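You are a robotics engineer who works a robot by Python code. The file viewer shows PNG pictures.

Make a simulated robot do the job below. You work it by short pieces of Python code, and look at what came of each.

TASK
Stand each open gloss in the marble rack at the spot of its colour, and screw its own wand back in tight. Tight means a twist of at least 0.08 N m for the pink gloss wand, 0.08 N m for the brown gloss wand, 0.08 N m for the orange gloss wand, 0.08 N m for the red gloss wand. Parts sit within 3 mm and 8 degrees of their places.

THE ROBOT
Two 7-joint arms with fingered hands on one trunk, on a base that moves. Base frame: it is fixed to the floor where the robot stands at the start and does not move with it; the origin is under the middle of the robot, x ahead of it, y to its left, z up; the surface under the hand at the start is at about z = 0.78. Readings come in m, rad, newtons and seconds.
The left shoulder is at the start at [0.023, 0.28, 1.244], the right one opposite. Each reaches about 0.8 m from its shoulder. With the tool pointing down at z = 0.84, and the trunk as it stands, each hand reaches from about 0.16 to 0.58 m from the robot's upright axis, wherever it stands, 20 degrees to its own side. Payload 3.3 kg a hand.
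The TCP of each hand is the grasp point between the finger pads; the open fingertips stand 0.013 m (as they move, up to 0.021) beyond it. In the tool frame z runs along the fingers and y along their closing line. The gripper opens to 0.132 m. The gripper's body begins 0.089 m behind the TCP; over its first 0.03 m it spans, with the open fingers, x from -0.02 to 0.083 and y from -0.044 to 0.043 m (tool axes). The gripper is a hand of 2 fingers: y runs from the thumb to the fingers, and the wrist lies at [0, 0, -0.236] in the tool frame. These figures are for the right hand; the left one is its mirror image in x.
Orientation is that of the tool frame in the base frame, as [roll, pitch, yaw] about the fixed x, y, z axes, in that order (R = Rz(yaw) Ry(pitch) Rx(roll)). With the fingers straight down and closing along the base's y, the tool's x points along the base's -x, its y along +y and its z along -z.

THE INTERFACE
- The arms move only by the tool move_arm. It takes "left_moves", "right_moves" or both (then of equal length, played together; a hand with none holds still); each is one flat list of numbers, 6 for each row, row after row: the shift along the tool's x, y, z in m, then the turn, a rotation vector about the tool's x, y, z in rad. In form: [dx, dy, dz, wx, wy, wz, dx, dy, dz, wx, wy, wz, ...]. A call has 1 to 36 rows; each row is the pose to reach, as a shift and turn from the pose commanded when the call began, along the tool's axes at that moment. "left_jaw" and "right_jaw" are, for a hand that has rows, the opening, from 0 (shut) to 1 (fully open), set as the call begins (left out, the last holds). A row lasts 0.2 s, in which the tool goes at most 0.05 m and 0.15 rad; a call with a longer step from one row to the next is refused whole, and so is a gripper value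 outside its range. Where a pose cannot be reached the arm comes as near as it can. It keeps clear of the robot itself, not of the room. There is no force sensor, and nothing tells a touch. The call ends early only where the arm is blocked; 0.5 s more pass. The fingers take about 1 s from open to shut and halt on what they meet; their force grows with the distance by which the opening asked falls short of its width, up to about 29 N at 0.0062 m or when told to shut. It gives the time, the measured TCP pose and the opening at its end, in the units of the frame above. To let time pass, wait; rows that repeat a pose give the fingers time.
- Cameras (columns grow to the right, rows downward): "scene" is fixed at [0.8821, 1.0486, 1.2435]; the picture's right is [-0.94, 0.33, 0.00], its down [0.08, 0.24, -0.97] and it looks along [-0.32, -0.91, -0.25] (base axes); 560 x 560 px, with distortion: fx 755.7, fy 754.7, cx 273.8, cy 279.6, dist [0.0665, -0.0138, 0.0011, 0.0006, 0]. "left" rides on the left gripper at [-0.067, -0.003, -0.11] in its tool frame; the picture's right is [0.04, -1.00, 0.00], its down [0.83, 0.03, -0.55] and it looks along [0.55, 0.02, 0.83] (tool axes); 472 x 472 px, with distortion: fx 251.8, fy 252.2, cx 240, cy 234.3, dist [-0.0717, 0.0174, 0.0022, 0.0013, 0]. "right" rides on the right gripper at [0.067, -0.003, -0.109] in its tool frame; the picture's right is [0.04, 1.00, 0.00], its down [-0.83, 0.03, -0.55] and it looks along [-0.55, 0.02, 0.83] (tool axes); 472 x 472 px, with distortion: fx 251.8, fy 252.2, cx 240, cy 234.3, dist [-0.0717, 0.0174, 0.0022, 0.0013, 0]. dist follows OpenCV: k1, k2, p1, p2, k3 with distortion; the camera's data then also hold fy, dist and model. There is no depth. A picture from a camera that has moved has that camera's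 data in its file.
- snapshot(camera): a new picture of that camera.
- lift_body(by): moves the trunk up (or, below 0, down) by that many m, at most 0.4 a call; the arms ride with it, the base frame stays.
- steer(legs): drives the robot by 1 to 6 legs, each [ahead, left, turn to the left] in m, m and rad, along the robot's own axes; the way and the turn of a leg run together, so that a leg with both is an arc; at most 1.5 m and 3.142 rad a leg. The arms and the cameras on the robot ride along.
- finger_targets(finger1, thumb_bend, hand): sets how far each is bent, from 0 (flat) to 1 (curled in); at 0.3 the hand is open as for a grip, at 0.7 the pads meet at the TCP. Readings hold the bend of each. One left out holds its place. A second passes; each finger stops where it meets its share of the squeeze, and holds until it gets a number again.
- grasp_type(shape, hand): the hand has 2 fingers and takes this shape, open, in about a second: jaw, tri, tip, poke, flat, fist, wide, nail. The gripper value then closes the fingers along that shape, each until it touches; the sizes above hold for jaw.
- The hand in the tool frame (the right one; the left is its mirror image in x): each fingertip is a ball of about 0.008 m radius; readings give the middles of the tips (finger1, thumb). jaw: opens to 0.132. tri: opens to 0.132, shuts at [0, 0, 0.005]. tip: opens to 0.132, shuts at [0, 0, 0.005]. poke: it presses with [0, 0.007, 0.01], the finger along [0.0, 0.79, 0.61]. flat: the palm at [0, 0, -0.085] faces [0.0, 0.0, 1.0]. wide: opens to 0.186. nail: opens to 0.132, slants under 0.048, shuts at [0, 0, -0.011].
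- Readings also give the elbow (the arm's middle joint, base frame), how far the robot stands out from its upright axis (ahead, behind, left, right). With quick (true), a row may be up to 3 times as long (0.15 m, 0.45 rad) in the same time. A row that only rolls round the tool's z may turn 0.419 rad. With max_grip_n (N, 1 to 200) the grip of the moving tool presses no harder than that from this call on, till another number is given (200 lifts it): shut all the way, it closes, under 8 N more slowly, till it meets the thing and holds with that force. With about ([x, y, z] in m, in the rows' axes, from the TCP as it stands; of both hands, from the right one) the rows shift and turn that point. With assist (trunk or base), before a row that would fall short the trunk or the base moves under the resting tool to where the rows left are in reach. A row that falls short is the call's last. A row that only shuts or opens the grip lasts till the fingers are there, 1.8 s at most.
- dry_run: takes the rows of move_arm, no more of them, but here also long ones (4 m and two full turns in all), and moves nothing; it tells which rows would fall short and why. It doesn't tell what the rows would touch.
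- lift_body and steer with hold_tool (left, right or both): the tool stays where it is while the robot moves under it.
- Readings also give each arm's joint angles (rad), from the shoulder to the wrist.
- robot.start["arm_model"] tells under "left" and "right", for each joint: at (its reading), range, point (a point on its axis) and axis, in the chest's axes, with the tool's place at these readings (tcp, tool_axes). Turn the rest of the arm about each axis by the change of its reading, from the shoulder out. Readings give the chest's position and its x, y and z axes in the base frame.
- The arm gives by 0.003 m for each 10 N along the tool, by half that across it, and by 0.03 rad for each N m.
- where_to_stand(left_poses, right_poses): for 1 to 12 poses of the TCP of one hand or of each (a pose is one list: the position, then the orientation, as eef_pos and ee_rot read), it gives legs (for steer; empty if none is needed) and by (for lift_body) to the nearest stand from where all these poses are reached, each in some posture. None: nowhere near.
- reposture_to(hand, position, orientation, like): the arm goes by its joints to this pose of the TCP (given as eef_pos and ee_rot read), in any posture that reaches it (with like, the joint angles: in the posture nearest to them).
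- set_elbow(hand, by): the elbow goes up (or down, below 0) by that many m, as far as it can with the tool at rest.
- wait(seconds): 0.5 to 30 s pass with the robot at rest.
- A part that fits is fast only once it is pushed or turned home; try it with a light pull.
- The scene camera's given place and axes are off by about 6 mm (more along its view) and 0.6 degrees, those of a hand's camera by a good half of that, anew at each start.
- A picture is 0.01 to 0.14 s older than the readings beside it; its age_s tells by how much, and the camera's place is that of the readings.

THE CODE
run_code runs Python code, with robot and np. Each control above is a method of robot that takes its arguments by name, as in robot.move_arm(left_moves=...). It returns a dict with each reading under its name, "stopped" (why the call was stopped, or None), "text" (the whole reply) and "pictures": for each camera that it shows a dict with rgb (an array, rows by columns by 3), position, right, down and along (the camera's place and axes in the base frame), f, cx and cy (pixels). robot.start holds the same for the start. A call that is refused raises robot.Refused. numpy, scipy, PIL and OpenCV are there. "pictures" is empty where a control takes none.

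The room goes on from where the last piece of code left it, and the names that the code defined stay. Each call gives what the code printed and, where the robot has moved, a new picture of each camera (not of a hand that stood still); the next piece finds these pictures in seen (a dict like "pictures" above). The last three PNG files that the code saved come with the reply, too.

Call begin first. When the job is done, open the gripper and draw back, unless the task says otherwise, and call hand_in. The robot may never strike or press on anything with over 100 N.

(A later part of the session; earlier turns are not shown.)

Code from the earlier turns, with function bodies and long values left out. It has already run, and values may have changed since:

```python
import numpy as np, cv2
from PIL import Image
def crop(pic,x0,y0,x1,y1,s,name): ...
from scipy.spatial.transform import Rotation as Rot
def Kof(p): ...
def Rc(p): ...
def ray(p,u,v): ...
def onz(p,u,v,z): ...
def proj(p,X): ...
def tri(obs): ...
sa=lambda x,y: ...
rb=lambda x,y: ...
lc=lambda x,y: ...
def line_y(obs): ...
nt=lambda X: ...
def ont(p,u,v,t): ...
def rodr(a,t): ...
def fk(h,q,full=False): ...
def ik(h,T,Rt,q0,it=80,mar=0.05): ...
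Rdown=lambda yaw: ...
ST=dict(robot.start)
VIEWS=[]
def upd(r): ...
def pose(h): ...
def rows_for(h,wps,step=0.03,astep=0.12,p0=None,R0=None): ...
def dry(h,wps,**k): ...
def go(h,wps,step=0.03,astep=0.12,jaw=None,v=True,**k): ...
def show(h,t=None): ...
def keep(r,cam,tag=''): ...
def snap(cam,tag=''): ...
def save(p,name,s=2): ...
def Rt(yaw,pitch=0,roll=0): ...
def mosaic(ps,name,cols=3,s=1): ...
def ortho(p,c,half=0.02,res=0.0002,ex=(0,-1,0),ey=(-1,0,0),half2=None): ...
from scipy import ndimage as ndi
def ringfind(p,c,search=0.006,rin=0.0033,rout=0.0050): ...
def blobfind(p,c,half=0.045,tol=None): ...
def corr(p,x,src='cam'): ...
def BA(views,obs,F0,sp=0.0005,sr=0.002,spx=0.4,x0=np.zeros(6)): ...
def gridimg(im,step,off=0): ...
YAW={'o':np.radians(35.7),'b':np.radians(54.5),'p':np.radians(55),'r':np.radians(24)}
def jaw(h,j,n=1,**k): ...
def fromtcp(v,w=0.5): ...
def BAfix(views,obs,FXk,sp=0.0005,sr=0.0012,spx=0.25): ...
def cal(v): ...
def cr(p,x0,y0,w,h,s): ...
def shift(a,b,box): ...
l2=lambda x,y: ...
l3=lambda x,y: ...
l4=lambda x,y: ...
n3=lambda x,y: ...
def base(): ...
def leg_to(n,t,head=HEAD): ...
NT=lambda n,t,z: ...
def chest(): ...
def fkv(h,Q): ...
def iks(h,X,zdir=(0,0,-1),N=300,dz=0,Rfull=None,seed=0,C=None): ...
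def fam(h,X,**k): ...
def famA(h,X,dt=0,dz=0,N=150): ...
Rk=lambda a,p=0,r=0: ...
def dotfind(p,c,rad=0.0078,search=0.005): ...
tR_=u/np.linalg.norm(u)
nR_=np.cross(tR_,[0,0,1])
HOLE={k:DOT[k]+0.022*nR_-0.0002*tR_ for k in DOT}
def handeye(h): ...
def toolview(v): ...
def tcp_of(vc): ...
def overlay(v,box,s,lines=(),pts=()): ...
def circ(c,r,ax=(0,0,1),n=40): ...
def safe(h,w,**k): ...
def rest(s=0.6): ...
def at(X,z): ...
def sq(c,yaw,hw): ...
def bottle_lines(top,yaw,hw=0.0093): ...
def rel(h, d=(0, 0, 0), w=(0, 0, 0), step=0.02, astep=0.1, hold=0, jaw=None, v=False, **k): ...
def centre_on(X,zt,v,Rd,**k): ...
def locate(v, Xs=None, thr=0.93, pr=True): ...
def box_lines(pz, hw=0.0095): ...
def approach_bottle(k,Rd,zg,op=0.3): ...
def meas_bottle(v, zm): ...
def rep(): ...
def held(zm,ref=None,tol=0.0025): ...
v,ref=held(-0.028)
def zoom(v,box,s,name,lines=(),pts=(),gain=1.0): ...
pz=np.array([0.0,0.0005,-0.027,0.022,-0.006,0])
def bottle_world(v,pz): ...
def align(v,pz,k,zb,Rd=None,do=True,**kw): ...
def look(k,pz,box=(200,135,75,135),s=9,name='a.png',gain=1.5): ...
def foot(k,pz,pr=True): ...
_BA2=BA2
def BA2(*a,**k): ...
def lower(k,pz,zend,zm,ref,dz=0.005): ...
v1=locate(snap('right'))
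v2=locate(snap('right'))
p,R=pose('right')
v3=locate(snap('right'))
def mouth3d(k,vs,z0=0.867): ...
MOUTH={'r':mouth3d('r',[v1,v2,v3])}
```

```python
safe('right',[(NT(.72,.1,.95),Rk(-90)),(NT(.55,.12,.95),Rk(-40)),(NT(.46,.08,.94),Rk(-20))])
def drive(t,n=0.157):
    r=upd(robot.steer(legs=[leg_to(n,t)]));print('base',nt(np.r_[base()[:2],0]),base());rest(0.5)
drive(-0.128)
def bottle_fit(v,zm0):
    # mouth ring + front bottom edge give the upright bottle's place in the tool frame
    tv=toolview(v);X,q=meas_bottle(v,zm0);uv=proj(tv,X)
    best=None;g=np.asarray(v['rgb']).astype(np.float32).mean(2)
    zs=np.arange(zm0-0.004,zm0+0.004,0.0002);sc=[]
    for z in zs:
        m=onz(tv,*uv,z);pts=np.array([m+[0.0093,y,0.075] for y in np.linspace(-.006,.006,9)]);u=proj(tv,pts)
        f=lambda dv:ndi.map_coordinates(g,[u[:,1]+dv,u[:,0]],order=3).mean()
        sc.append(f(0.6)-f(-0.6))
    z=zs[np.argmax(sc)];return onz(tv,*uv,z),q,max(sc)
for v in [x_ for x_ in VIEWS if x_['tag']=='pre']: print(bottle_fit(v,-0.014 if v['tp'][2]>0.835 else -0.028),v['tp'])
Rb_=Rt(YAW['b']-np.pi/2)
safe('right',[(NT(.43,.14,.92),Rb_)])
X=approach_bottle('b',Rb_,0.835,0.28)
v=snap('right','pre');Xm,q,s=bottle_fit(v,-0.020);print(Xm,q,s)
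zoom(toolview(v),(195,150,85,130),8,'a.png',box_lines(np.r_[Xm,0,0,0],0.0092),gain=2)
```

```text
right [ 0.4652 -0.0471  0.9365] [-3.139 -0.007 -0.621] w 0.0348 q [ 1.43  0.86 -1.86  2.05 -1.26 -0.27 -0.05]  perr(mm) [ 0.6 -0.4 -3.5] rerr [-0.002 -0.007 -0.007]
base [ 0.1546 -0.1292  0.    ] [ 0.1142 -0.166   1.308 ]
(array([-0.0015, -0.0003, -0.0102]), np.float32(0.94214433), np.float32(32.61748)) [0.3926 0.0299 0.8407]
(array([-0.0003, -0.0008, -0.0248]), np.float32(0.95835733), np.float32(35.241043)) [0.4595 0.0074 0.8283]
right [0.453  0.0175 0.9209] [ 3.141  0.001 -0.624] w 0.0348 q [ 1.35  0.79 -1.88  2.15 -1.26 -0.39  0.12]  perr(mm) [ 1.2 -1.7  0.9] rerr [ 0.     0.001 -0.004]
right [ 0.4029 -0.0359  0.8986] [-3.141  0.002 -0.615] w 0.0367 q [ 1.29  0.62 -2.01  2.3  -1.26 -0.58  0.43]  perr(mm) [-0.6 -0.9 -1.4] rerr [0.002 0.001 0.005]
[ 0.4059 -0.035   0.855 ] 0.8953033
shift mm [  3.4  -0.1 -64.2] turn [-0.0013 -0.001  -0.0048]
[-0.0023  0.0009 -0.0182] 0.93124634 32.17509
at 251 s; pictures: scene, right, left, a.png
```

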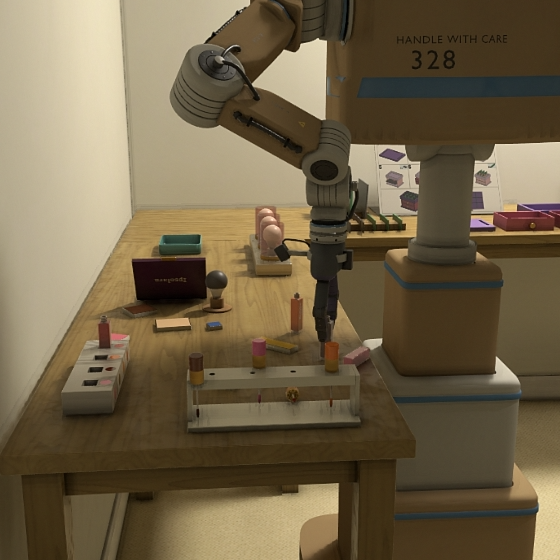

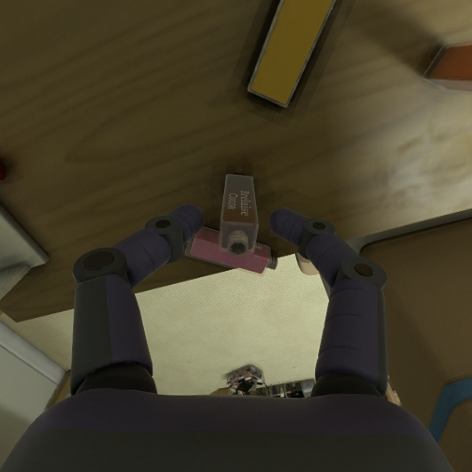

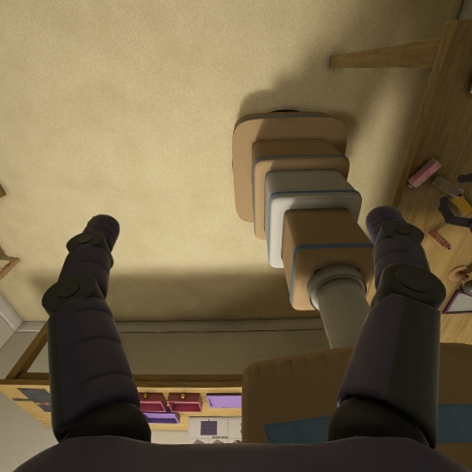

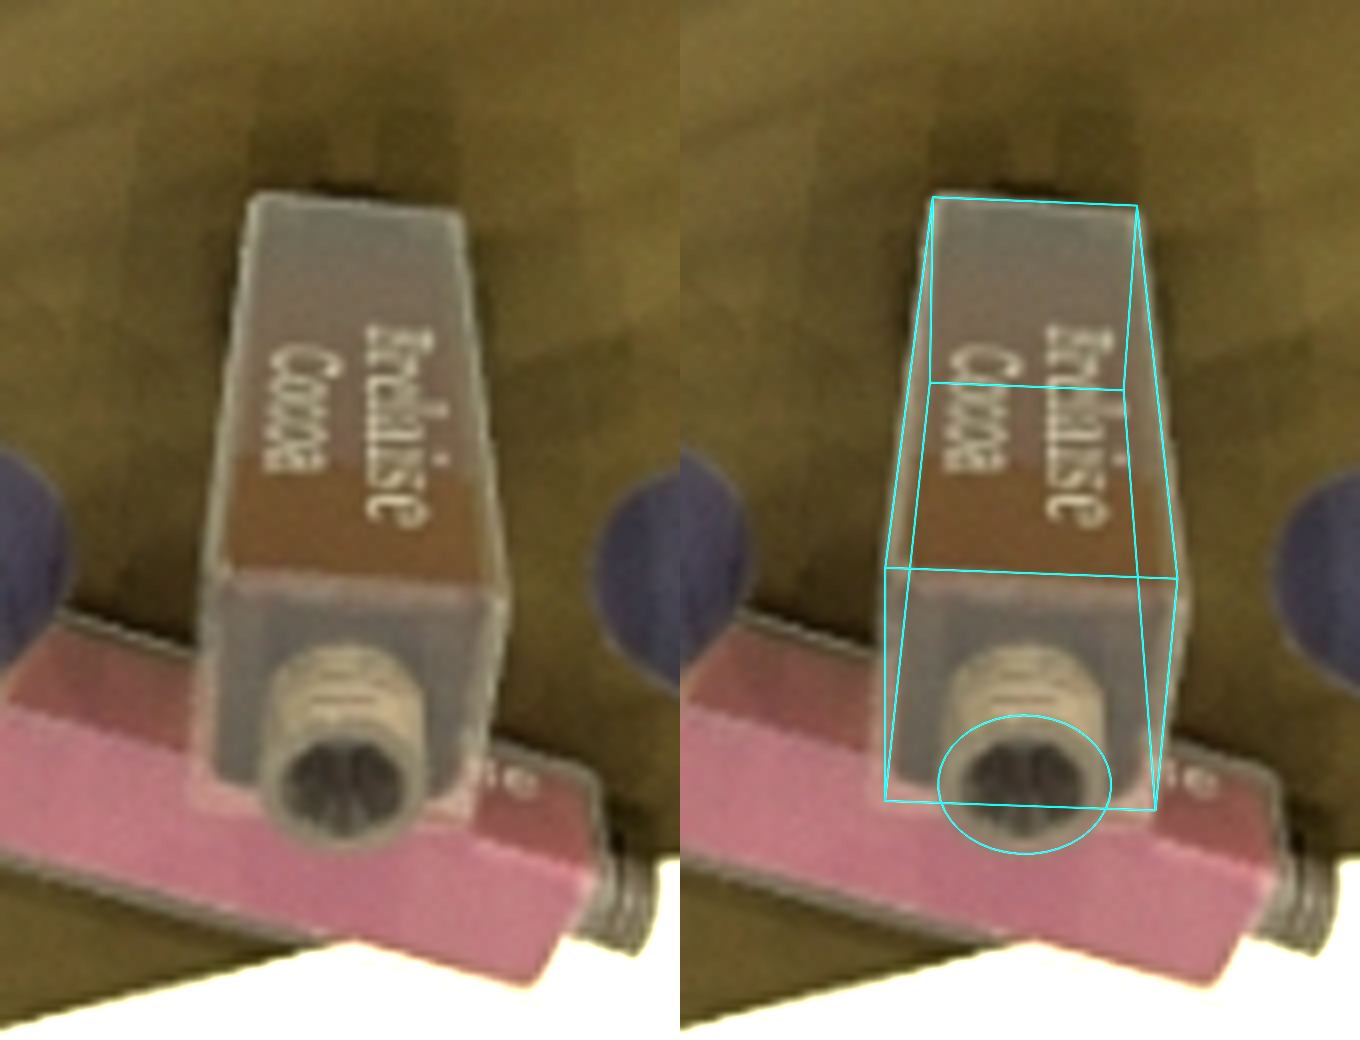

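```python
def relt(h,d=(0,0,0),w=(0,0,0),**k):
    p,R=pose(h);return rel(h,R@np.array(d,float),R@np.array(w,float),**k)
def grip_bottle(zm=-0.0265):
    vs=[]
    for i in range(4):
        v=snap('right','pre');Xm,q=meas_bottle(v,zm);e=np.array([Xm[0]-0.0008,Xm[1]+0.0003,0]);print('off',np.round(e*1e3,1),q)
        assert q>0.8
        if abs(e[0])<0.001 and abs(e[1])<0.0005: break
        relt('right',0.8*e);rest(0.5)
    vs.append(v)
    jaw('right',0.2);rest(0.5)
    jaw('right',0.0,max_grip_n=6);rest();vs.append(held(zm)[0])
    rel('right',(0,0,0.003));rest(1);v,X=held(zm);vs.append(v)
    Image.fromarray(np.clip(np.hstack([cr(v,190,160,95,120,5) for v in vs])*1.6,0,255).astype(np.uint8)).save('b.png')
    return v,X
relt('right',(-0.0015,0.0014,0.007),(0,0,0.05),step=0.004);rest()
v,ref=grip_bottle()
```

```text
off [-0.6 -1.   0. ] 0.9271586
off [0.1 0.  0. ] 0.92687875
  t 256.3 w 0.0173 tips [  0.5  14.1   4.9   0.6 -16.8   3.8] mouth [  0.7  -1.2 -26.5] 0.90
  t 257.9 w 0.0173 tips [  0.5  14.1   4.9   0.6 -16.8   3.8] mouth [  0.7  -1.2 -26.5] 0.91
at 258 s; pictures: scene, right, b.png
```

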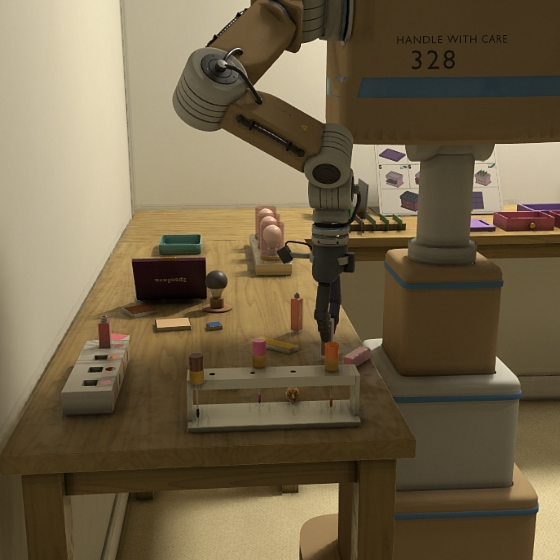

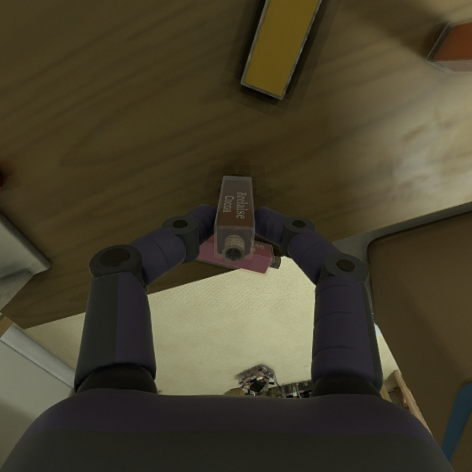

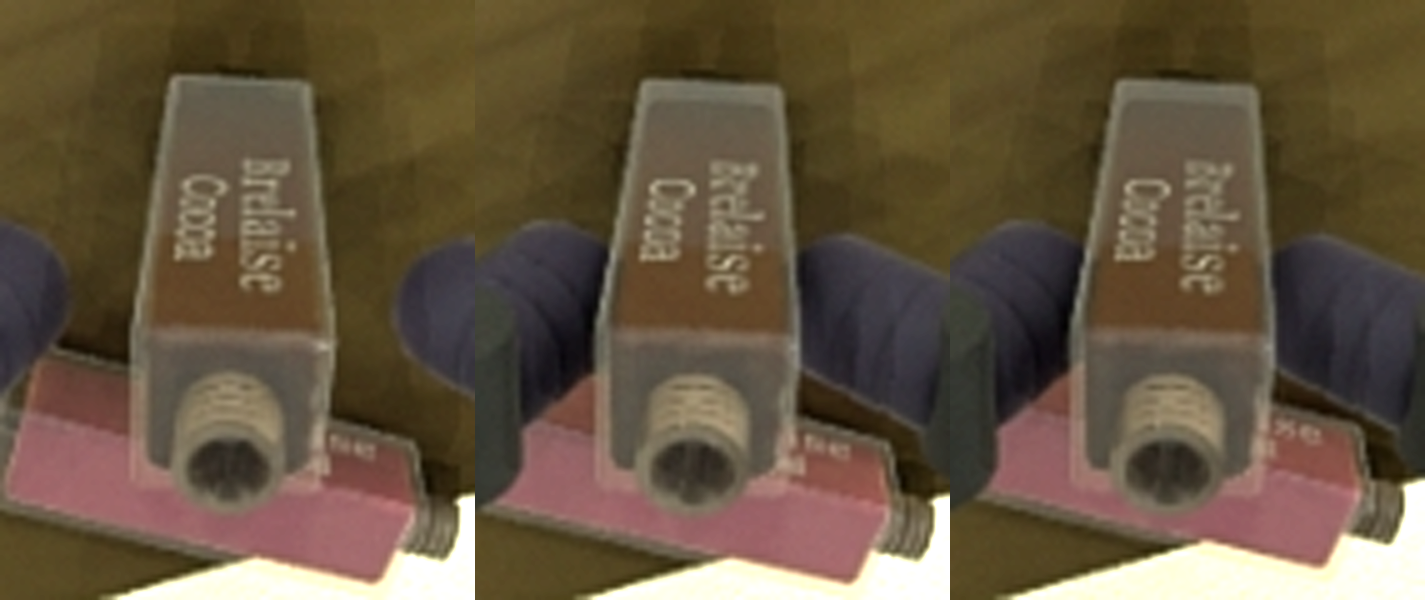

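```python
zm=-0.0265
rel('right',(0,0,0.014),step=0.006);held(zm,ref)
for w in [(NT(.46,.11,.847),Rk(-25)),(NT(.53,.13,.85),Rk(-55)),(NT(.61,.155,.855),Rk(-90)),(NT(.685,.18,.877),Rk(-90)),(at(HOLE['b'],.875),Rk(-90))]:
    safe('right',[w],step=0.008,astep=0.06);held(zm,ref)
rest()
pz=np.array([0.0002,-0.0012,-0.026,0.0,-0.004,0])
v=look('b',pz);align(v,pz,'b',0.82,do=False)
```

```text
t 258.9 w 0.0173 tips [  0.5  14.1   4.9   0.6 -16.8   3.8] mouth [  0.7  -1.2 -26.5] 0.91
right [ 0.4735 -0.0188  0.8481] [ 3.138  0.    -0.7  ] w 0.0173 q [ 1.19  0.86 -2.01  2.01 -0.98 -0.52 -0.08]  perr(mm) [ 0.9 -1.   1.1] rerr [-0.003  0.002  0.002]
  t 261.2 w 0.0173 tips [  0.5  14.1   4.9   0.6 -16.8   3.8] mouth [  0.8  -1.  -26.5] 0.93
right [ 0.5443 -0.0184  0.8523] [-3.141 -0.001 -1.235] w 0.0173 q [ 1.19  1.04 -1.96  1.91 -0.92 -0.41  0.16]  perr(mm) [-1.1 -1.1  2.3] rerr [-0.001 -0.001 -0.01 ]
  t 263.4 w 0.0173 tips [  0.5  14.1   4.9   0.6 -16.8   3.8] mouth [  0.8  -1.2 -26.5] 0.93
right [ 0.6312 -0.0119  0.8528] [ 3.141 -0.002 -1.831] w 0.0173 q [ 1.16  1.16 -1.87  1.66 -0.9  -0.22  0.44]  perr(mm) [ 2.   2.9 -2.2] rerr [-0.002  0.001  0.005]
  t 265.8 w 0.0173 tips [  0.5  14.1   4.9   0.6 -16.8   3.8] mouth [  0.8  -1.2 -26.5] 0.93
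right [ 0.7078 -0.0148  0.8781] [ 3.14  -0.002 -1.835] w 0.0173 q [ 1.23  1.23 -1.84  1.43 -0.97 -0.04  0.21]  perr(mm) [-0.4 -4.   1.1] rerr [-0.002  0.002  0.001]
  t 268.4 w 0.0173 tips [  0.5  14.1   4.9   0.6 -16.8   3.8] mouth [  0.8  -1.2 -26.5] 0.94
right [ 0.7818 -0.0228  0.8759] [-3.135  0.005 -1.838] w 0.0153 q [ 1.22  1.16 -1.87  1.04 -0.95  0.16 -0.04]  perr(mm) [-0.7  1.7  0.9] rerr [ 0.003 -0.008 -0.002]
  t 271.5 w 0.0153 tips [ -0.7  14.    5.1   0.2 -16.3   3.4] mouth [  1.4   0.8 -26.5] 0.93
spots ['o', 'b'] corr [ 0.7  0.2  0.1  0.  -0.   0.1]
foot off (n,t) mm [-0.61  1.97] foot z 0.8264 tilt [ 0.007 -0.009 -0.003]
at 272 s; pictures: scene, right, a.png
```

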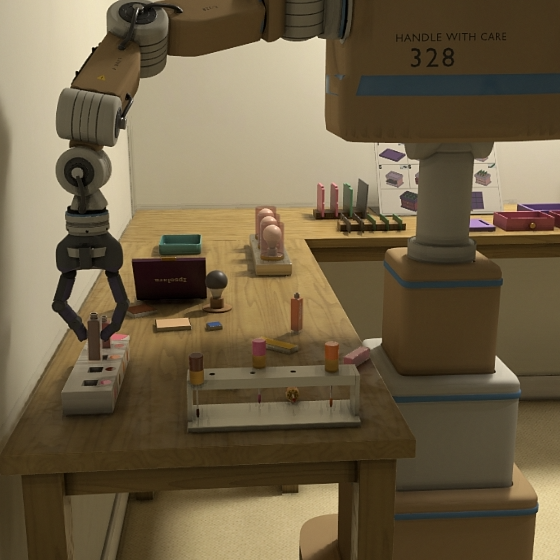

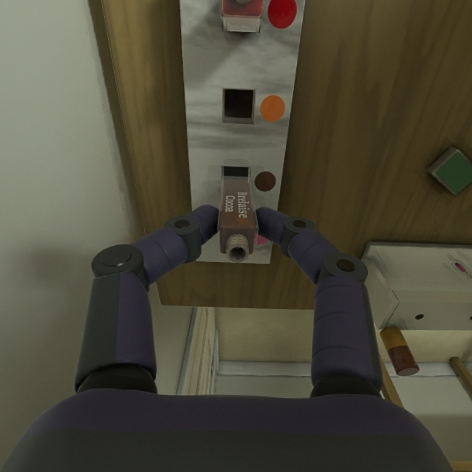

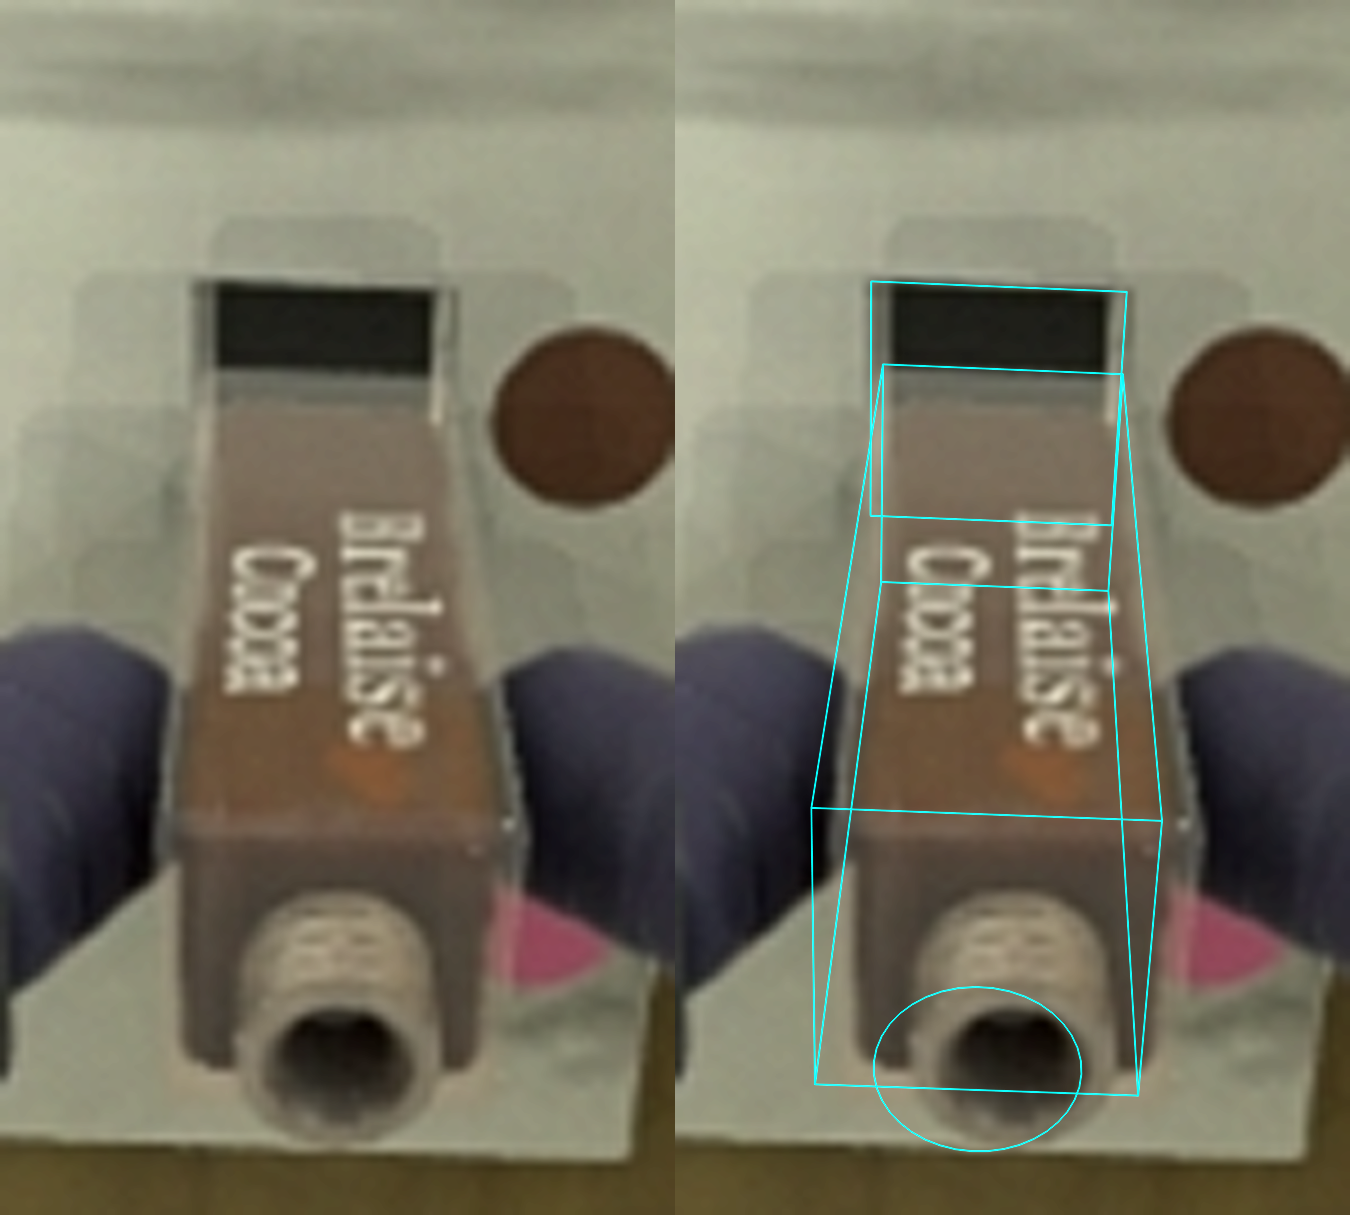

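```python
v,ref=held(zm)
pz=np.array([0.0009,0.0008,-0.0258,0.027,-0.014,-0.01])
v=locate(v);align(v,pz,'b',0.8195,step=0.004);rest()
def centre_foot(k,pz,zm,ref,z=0.8185,tol=0.0004):
    for i in range(8):
        v,b,e=foot(k,pz);X,q=meas_bottle(VIEWS[-1],zm);assert np.linalg.norm(X-ref)<0.0008,('moved',X,ref)
        if np.abs([e@nR_,e@tR_]).max()<tol and abs(b[2]-z)<0.0008: return
        rel('right',-0.7*e*[1,1,0]+[0,0,z-b[2]]);rest(0.5)
    raise RuntimeError('not centred')
centre_foot('b',pz,zm,ref)
v=look('b',pz)
```

```text
t 272.1 w 0.0153 tips [ -0.7  14.    5.1   0.2 -16.3   3.4] mouth [  1.4   0.8 -26.5] 0.93
spots ['o', 'b'] corr [ 0.7  0.2  0.   0.  -0.   0.1]
foot off (n,t) mm [-0.57  2.  ] foot z 0.8263 tilt [ 0.009 -0.038  0.007]
  foot off (n,t) mm [ 0.05 -0.35] z 0.8207 tilt [ 0.001  0.001 -0.001] q [ 1.197  1.112 -1.883  0.923 -0.951  0.26  -0.075]
  foot off (n,t) mm [0.27 0.29] z 0.8177 tilt [ 0.001  0.    -0.003] q [ 1.19   1.103 -1.883  0.909 -0.946  0.265 -0.077]
spots ['o', 'b'] corr [ 0.3 -1.3  0.1  0.   0.1 -0.1]
at 275 s; pictures: scene, right, a.png
```

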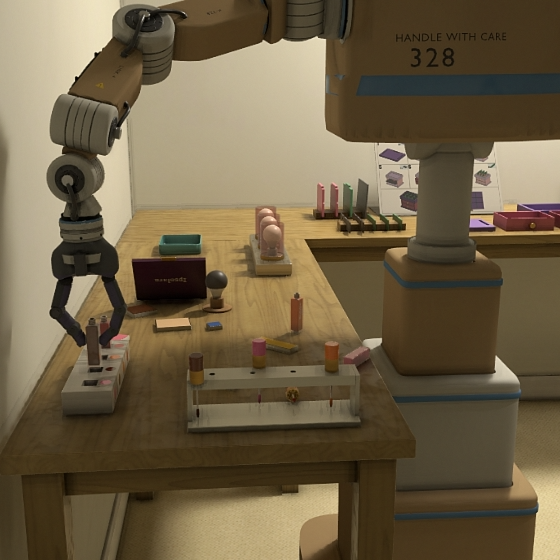

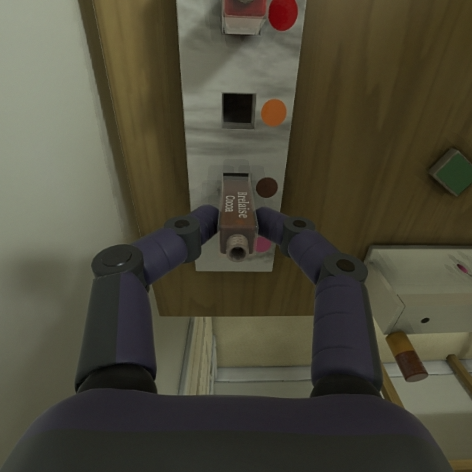

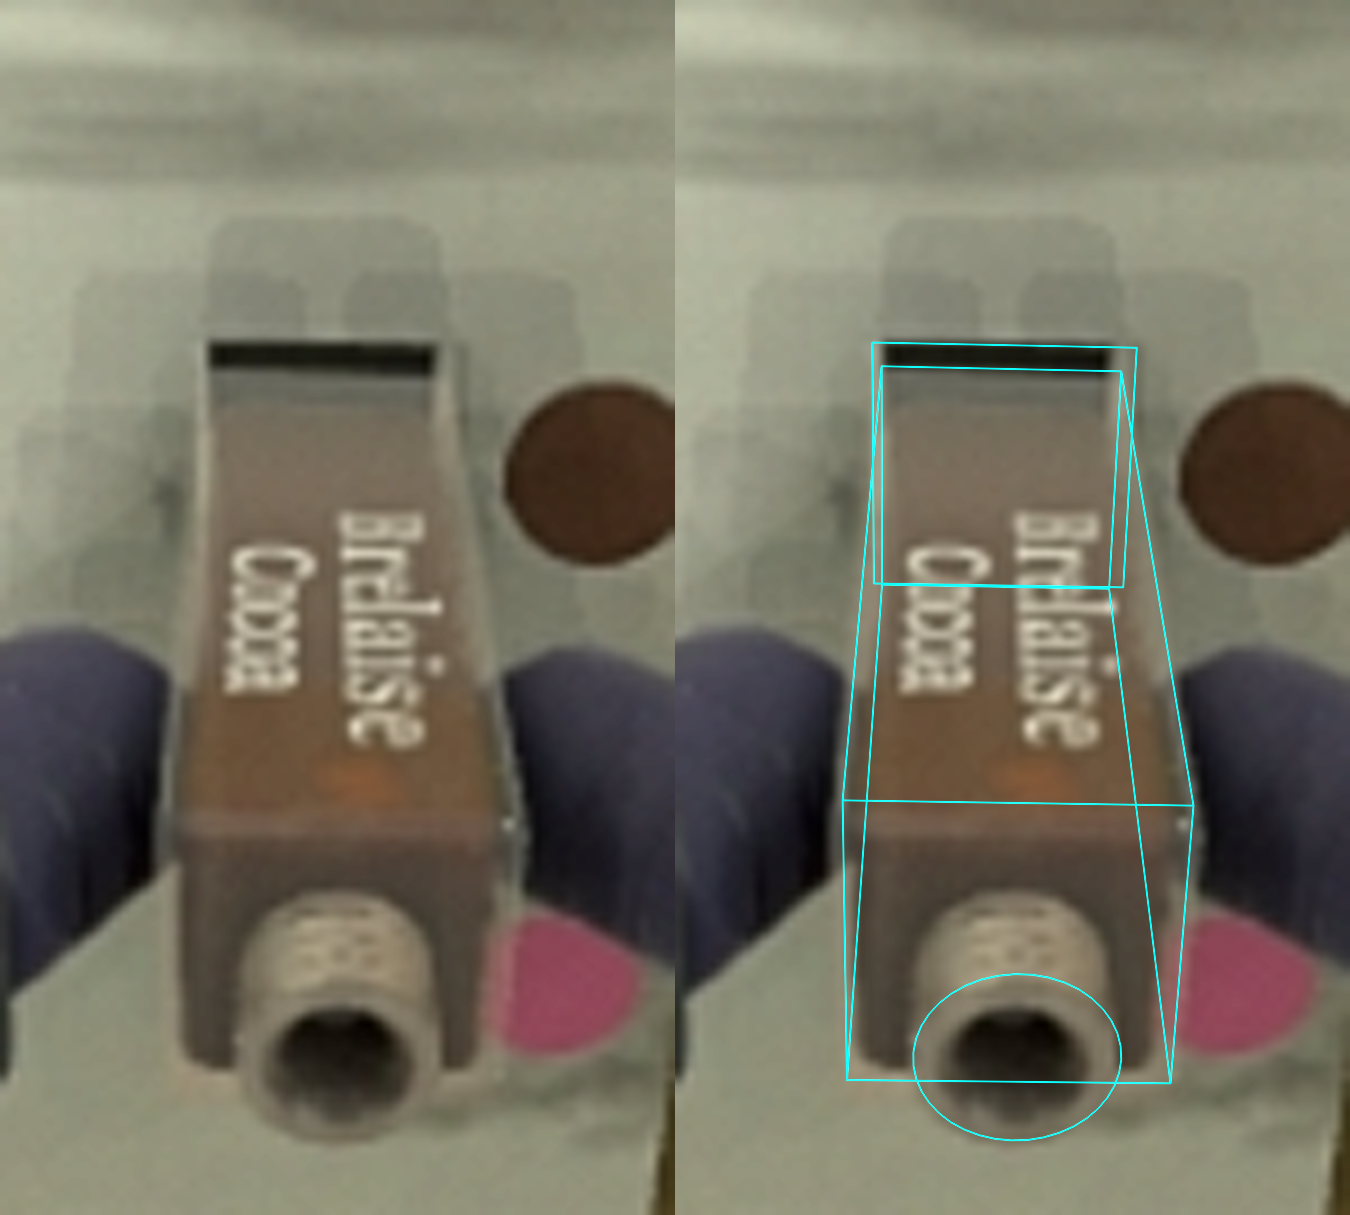

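```python
rel('right',-0.0004*nR_-0.0006*tR_+[0,0,-0.0045],step=0.0015);rest(0.5)
v,b,e=foot('b',pz);held(zm);v=look('b',pz)
```

```text
foot off (n,t) mm [0.44 0.45] z 0.8120 tilt [ 0.001  0.001 -0.003] q [ 1.171  1.087 -1.885  0.883 -0.929  0.278 -0.077]
  t 276.3 w 0.0153 tips [ -0.7  14.    5.1   0.2 -16.3   3.4] mouth [  1.4   0.8 -26.5] 0.93
spots ['o', 'b', 'p'] corr [ 0.2 -0.1  0.4  0.2 -0.6  1. ]
at 276 s; pictures: scene, right, a.png
```

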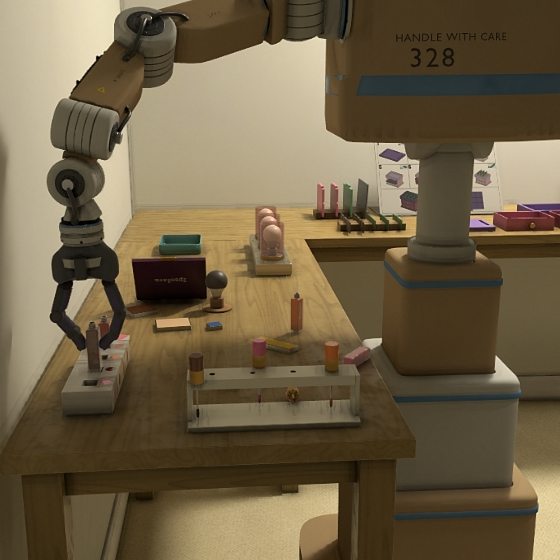

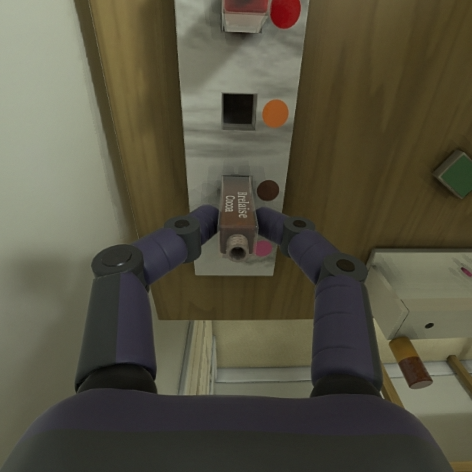

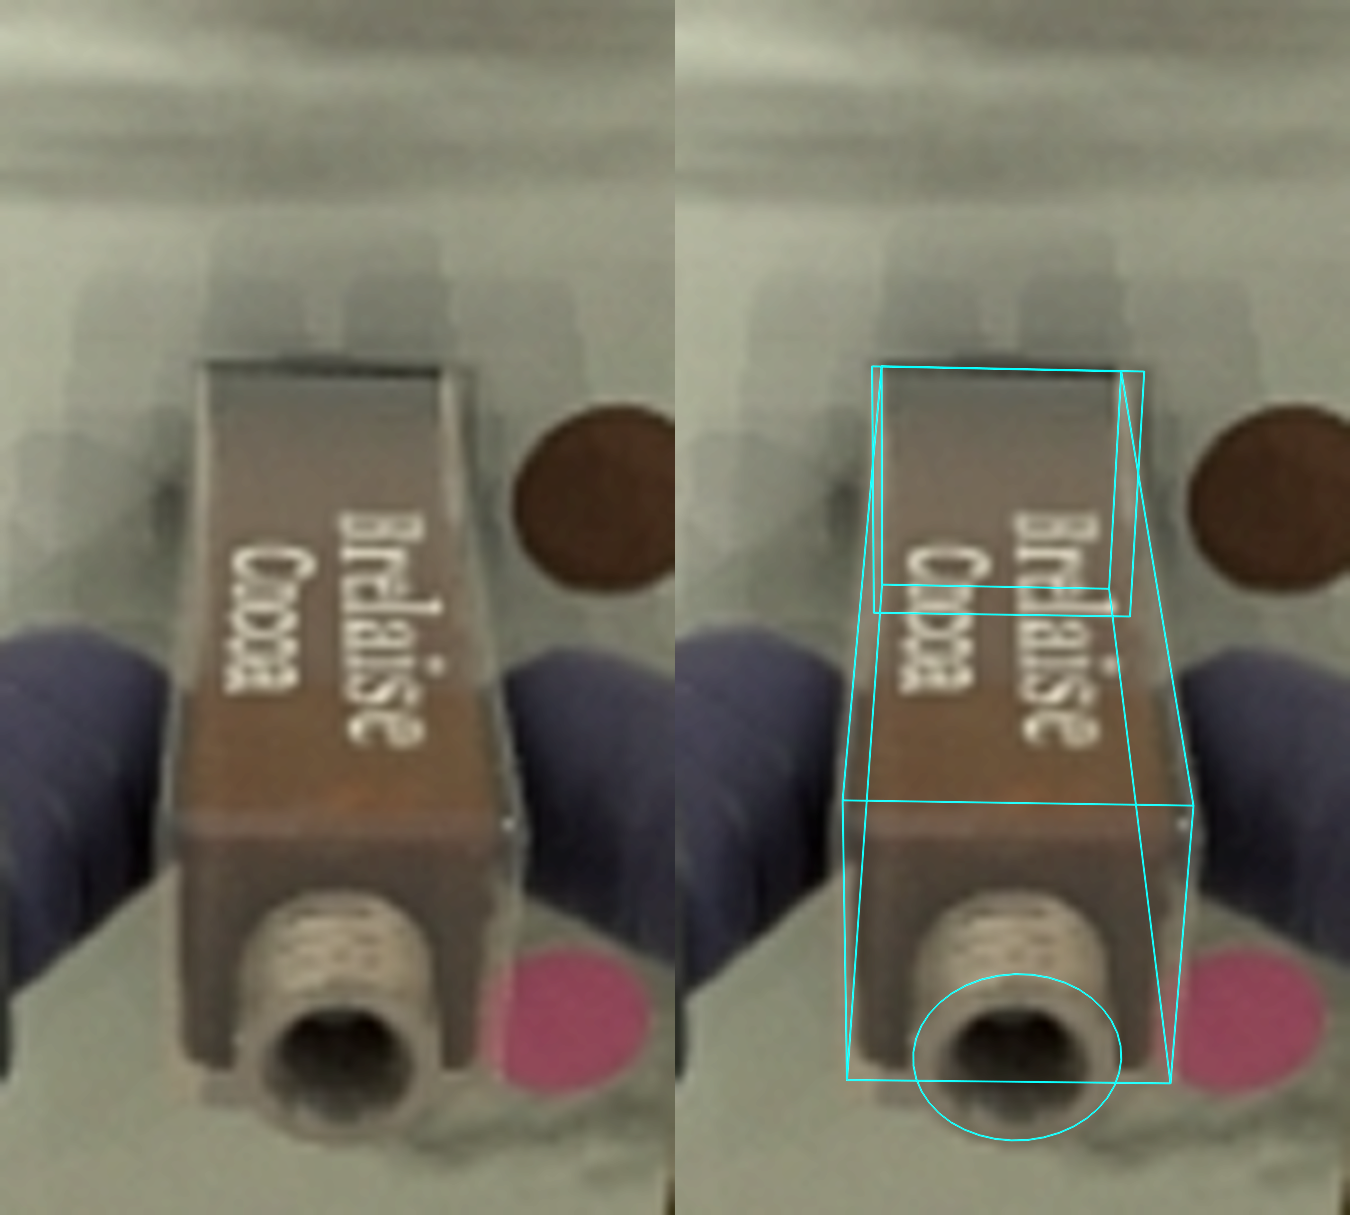

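```python
lower('b',pz,0.7915,zm,ref)
def release_check(k):
    jaw('right',0.26);rest(1)
    v1=locate(snap('right'))
    rel('right',(0,0,0.06),step=0.015);rest()
    v2=locate(snap('right'))
    p,R=pose('right');safe('right',[(p,Rk(-160))]);rest()
    v3=locate(snap('right'));MOUTH[k]=mouth3d(k,[v1,v2,v3],0.8657)
release_check('b')
```

```text
foot off (n,t) mm [0.44 0.45] z 0.8120 tilt [ 0.001  0.001 -0.003] q [ 1.171  1.087 -1.885  0.883 -0.929  0.278 -0.077]
   mouth [  1.4   0.8 -26.5] 0.0153
  foot off (n,t) mm [-0.49 -0.23] z 0.8070 tilt [-0.     0.001 -0.003] q [ 1.155  1.079 -1.883  0.873 -0.915  0.281 -0.073]
   mouth [  2.1   0.8 -26.5] 0.0153
  foot off (n,t) mm [-0.63  0.23] z 0.8022 tilt [ 0.001  0.    -0.002] q [ 1.14   1.063 -1.885  0.848 -0.902  0.291 -0.075]
   mouth [  1.6   0.8 -26.5] 0.0153
  foot off (n,t) mm [0.75 0.57] z 0.7964 tilt [ 0.001  0.002 -0.002] q [ 1.121  1.038 -1.892  0.803 -0.887  0.316 -0.082]
   mouth [  1.5   0.2 -26.5] 0.0153
  foot off (n,t) mm [ 0.19 -0.94] z 0.7923 tilt [ 0.     0.001 -0.002] q [ 1.107  1.037 -1.887  0.803 -0.874  0.314 -0.079]
   mouth [  3.3   0.8 -26.5] 0.0154
  foot off (n,t) mm [ 0.36 -0.42] z 0.7922 tilt [ 0.     0.001 -0.002] q [ 1.107  1.031 -1.89   0.792 -0.876  0.319 -0.08 ]
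   mouth [  2.8  -0.4 -26.5] 0.0156
  foot off (n,t) mm [0.43 0.19] z 0.7910 tilt [-0.     0.001 -0.002] q [ 1.103  1.025 -1.892  0.78  -0.873  0.326 -0.082]
   mouth [  2.   -0.6 -26.5] 0.0156
spots ['o', 'p'] corr [ 0.9 -0.6 -0.2  0.   0.1 -0. ]
spots ['r', 'o', 'b', 'p'] corr [ 0.2 -0.3 -0.2 -0.   0.1 -0.2]
right [ 0.783  -0.0247  0.8998] [ 3.141 -0.005 -3.059] w 0.0333 q [ 1.16  1.2  -1.63  1.04 -1.11  0.09  1.09]  perr(mm) [ 1.1 -1.  -0.4] rerr [ 0.     0.005 -0.001]
spots ['r', 'o', 'p'] corr [ 1.  -0.6  0.1  0.  -0.1  0.3]
  ring 0.93  ring 0.92  ring 0.89 mouth [ 0.7821 -0.0241  0.8659] off hole (n,t) mm [-0.45  0.22] [0.0002, 0.0001, 0.0001]
at 291 s; pictures: scene, right
```

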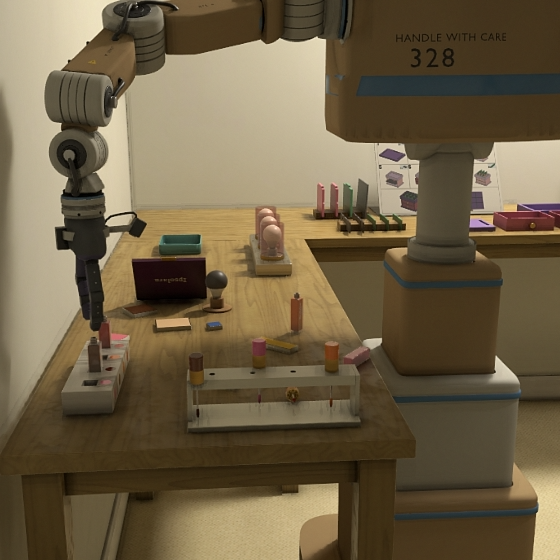

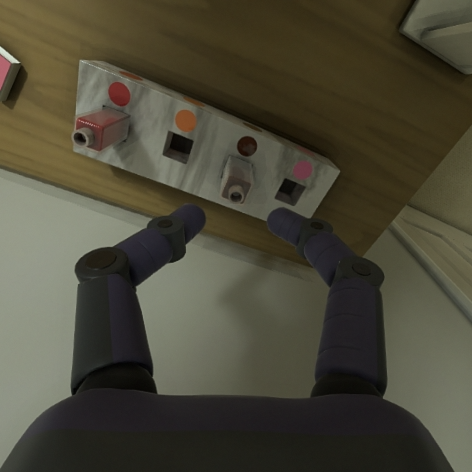

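```python
safe('right',[(NT(.74,.17,.95),Rk(-90)),(NT(.55,.16,.95),Rk(-40))])
drive(-0.33)
Ro=Rt(YAW['o']-np.pi/2)
safe('right',[(NT(.46,-.04,.92),Ro)])
X=approach_bottle('o',Ro,0.835,0.28)
v=snap('right','pre');Xm,q,s=bottle_fit(v,-0.020);print(Xm,q,s)
zoom(toolview(v),(195,150,85,130),8,'a.png',box_lines(np.r_[Xm,0,0,0],0.0094),gain=1.5)
```

```text
right [0.5719 0.0066 0.9506] [-3.137 -0.001 -0.963] w 0.0333 q [ 1.44  1.17 -1.82  2.04 -1.26 -0.22 -0.02]  perr(mm) [-0.9  0.4  0.6] rerr [ 0.002 -0.004  0.   ]
base [ 0.1569 -0.331   0.    ] [ 0.0621 -0.361   1.303 ]
right [ 0.431  -0.164   0.9178] [-3.139 -0.001 -0.943] w 0.0333 q [ 1.32  0.87 -1.81  2.07 -1.26 -0.35  0.27]  perr(mm) [-1.3 -1.8 -2.2] rerr [ 0.001 -0.003  0.005]
right [ 0.4044 -0.1798  0.9028] [ 3.141 -0.002 -0.953] w 0.0364 q [ 1.26  0.8  -1.83  2.11 -1.25 -0.44  0.38]  perr(mm) [1.1 0.1 2.8] rerr [-0.002 -0.001 -0.005]
[ 0.4031 -0.1791  0.8545] 0.86970586
shift mm [ -1.4   1.1 -67.2] turn [0.0027 0.0006 0.0061]
[ 0.0013  0.0009 -0.0194] 0.94007 32.010574
at 303 s; pictures: scene, right, left, a.png
```

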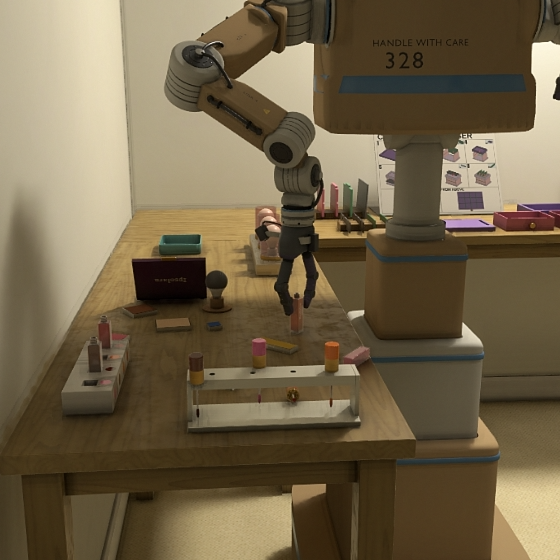

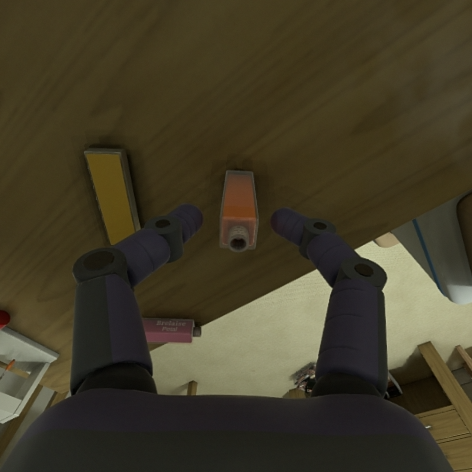

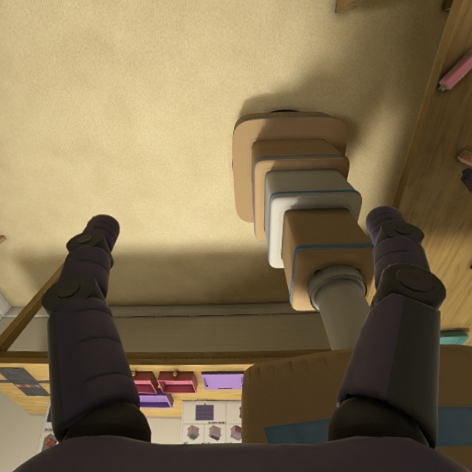

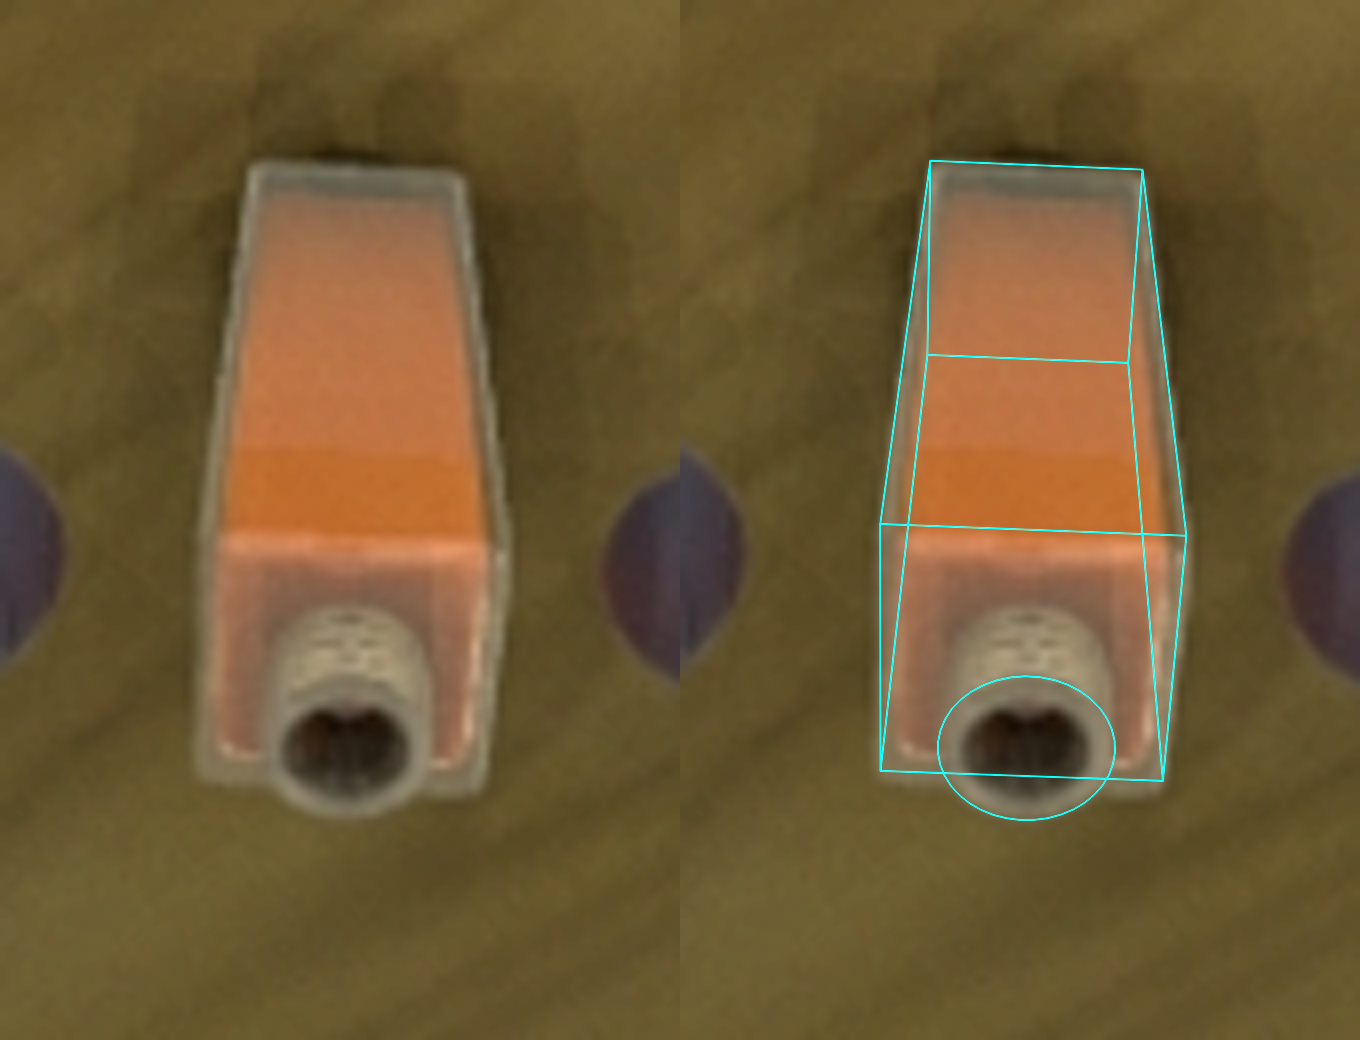

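```python
relt('right',(0.0016,0.0012,0.0065),(0,0,0.012),step=0.004);rest()
v,ref=grip_bottle()
```

```text
off [-1.5 -0.3  0. ] 0.94493526
off [ 1.  -0.4  0. ] 0.9486459
  t 308.4 w 0.0156 tips [ -0.2  14.6   5.1   0.5 -16.    4.4] mouth [  1.5   0.2 -26.5] 0.94
  t 309.9 w 0.0156 tips [ -0.2  14.6   5.1   0.5 -16.    4.4] mouth [  1.5   0.  -26.5] 0.94
at 310 s; pictures: scene, right, b.png
```

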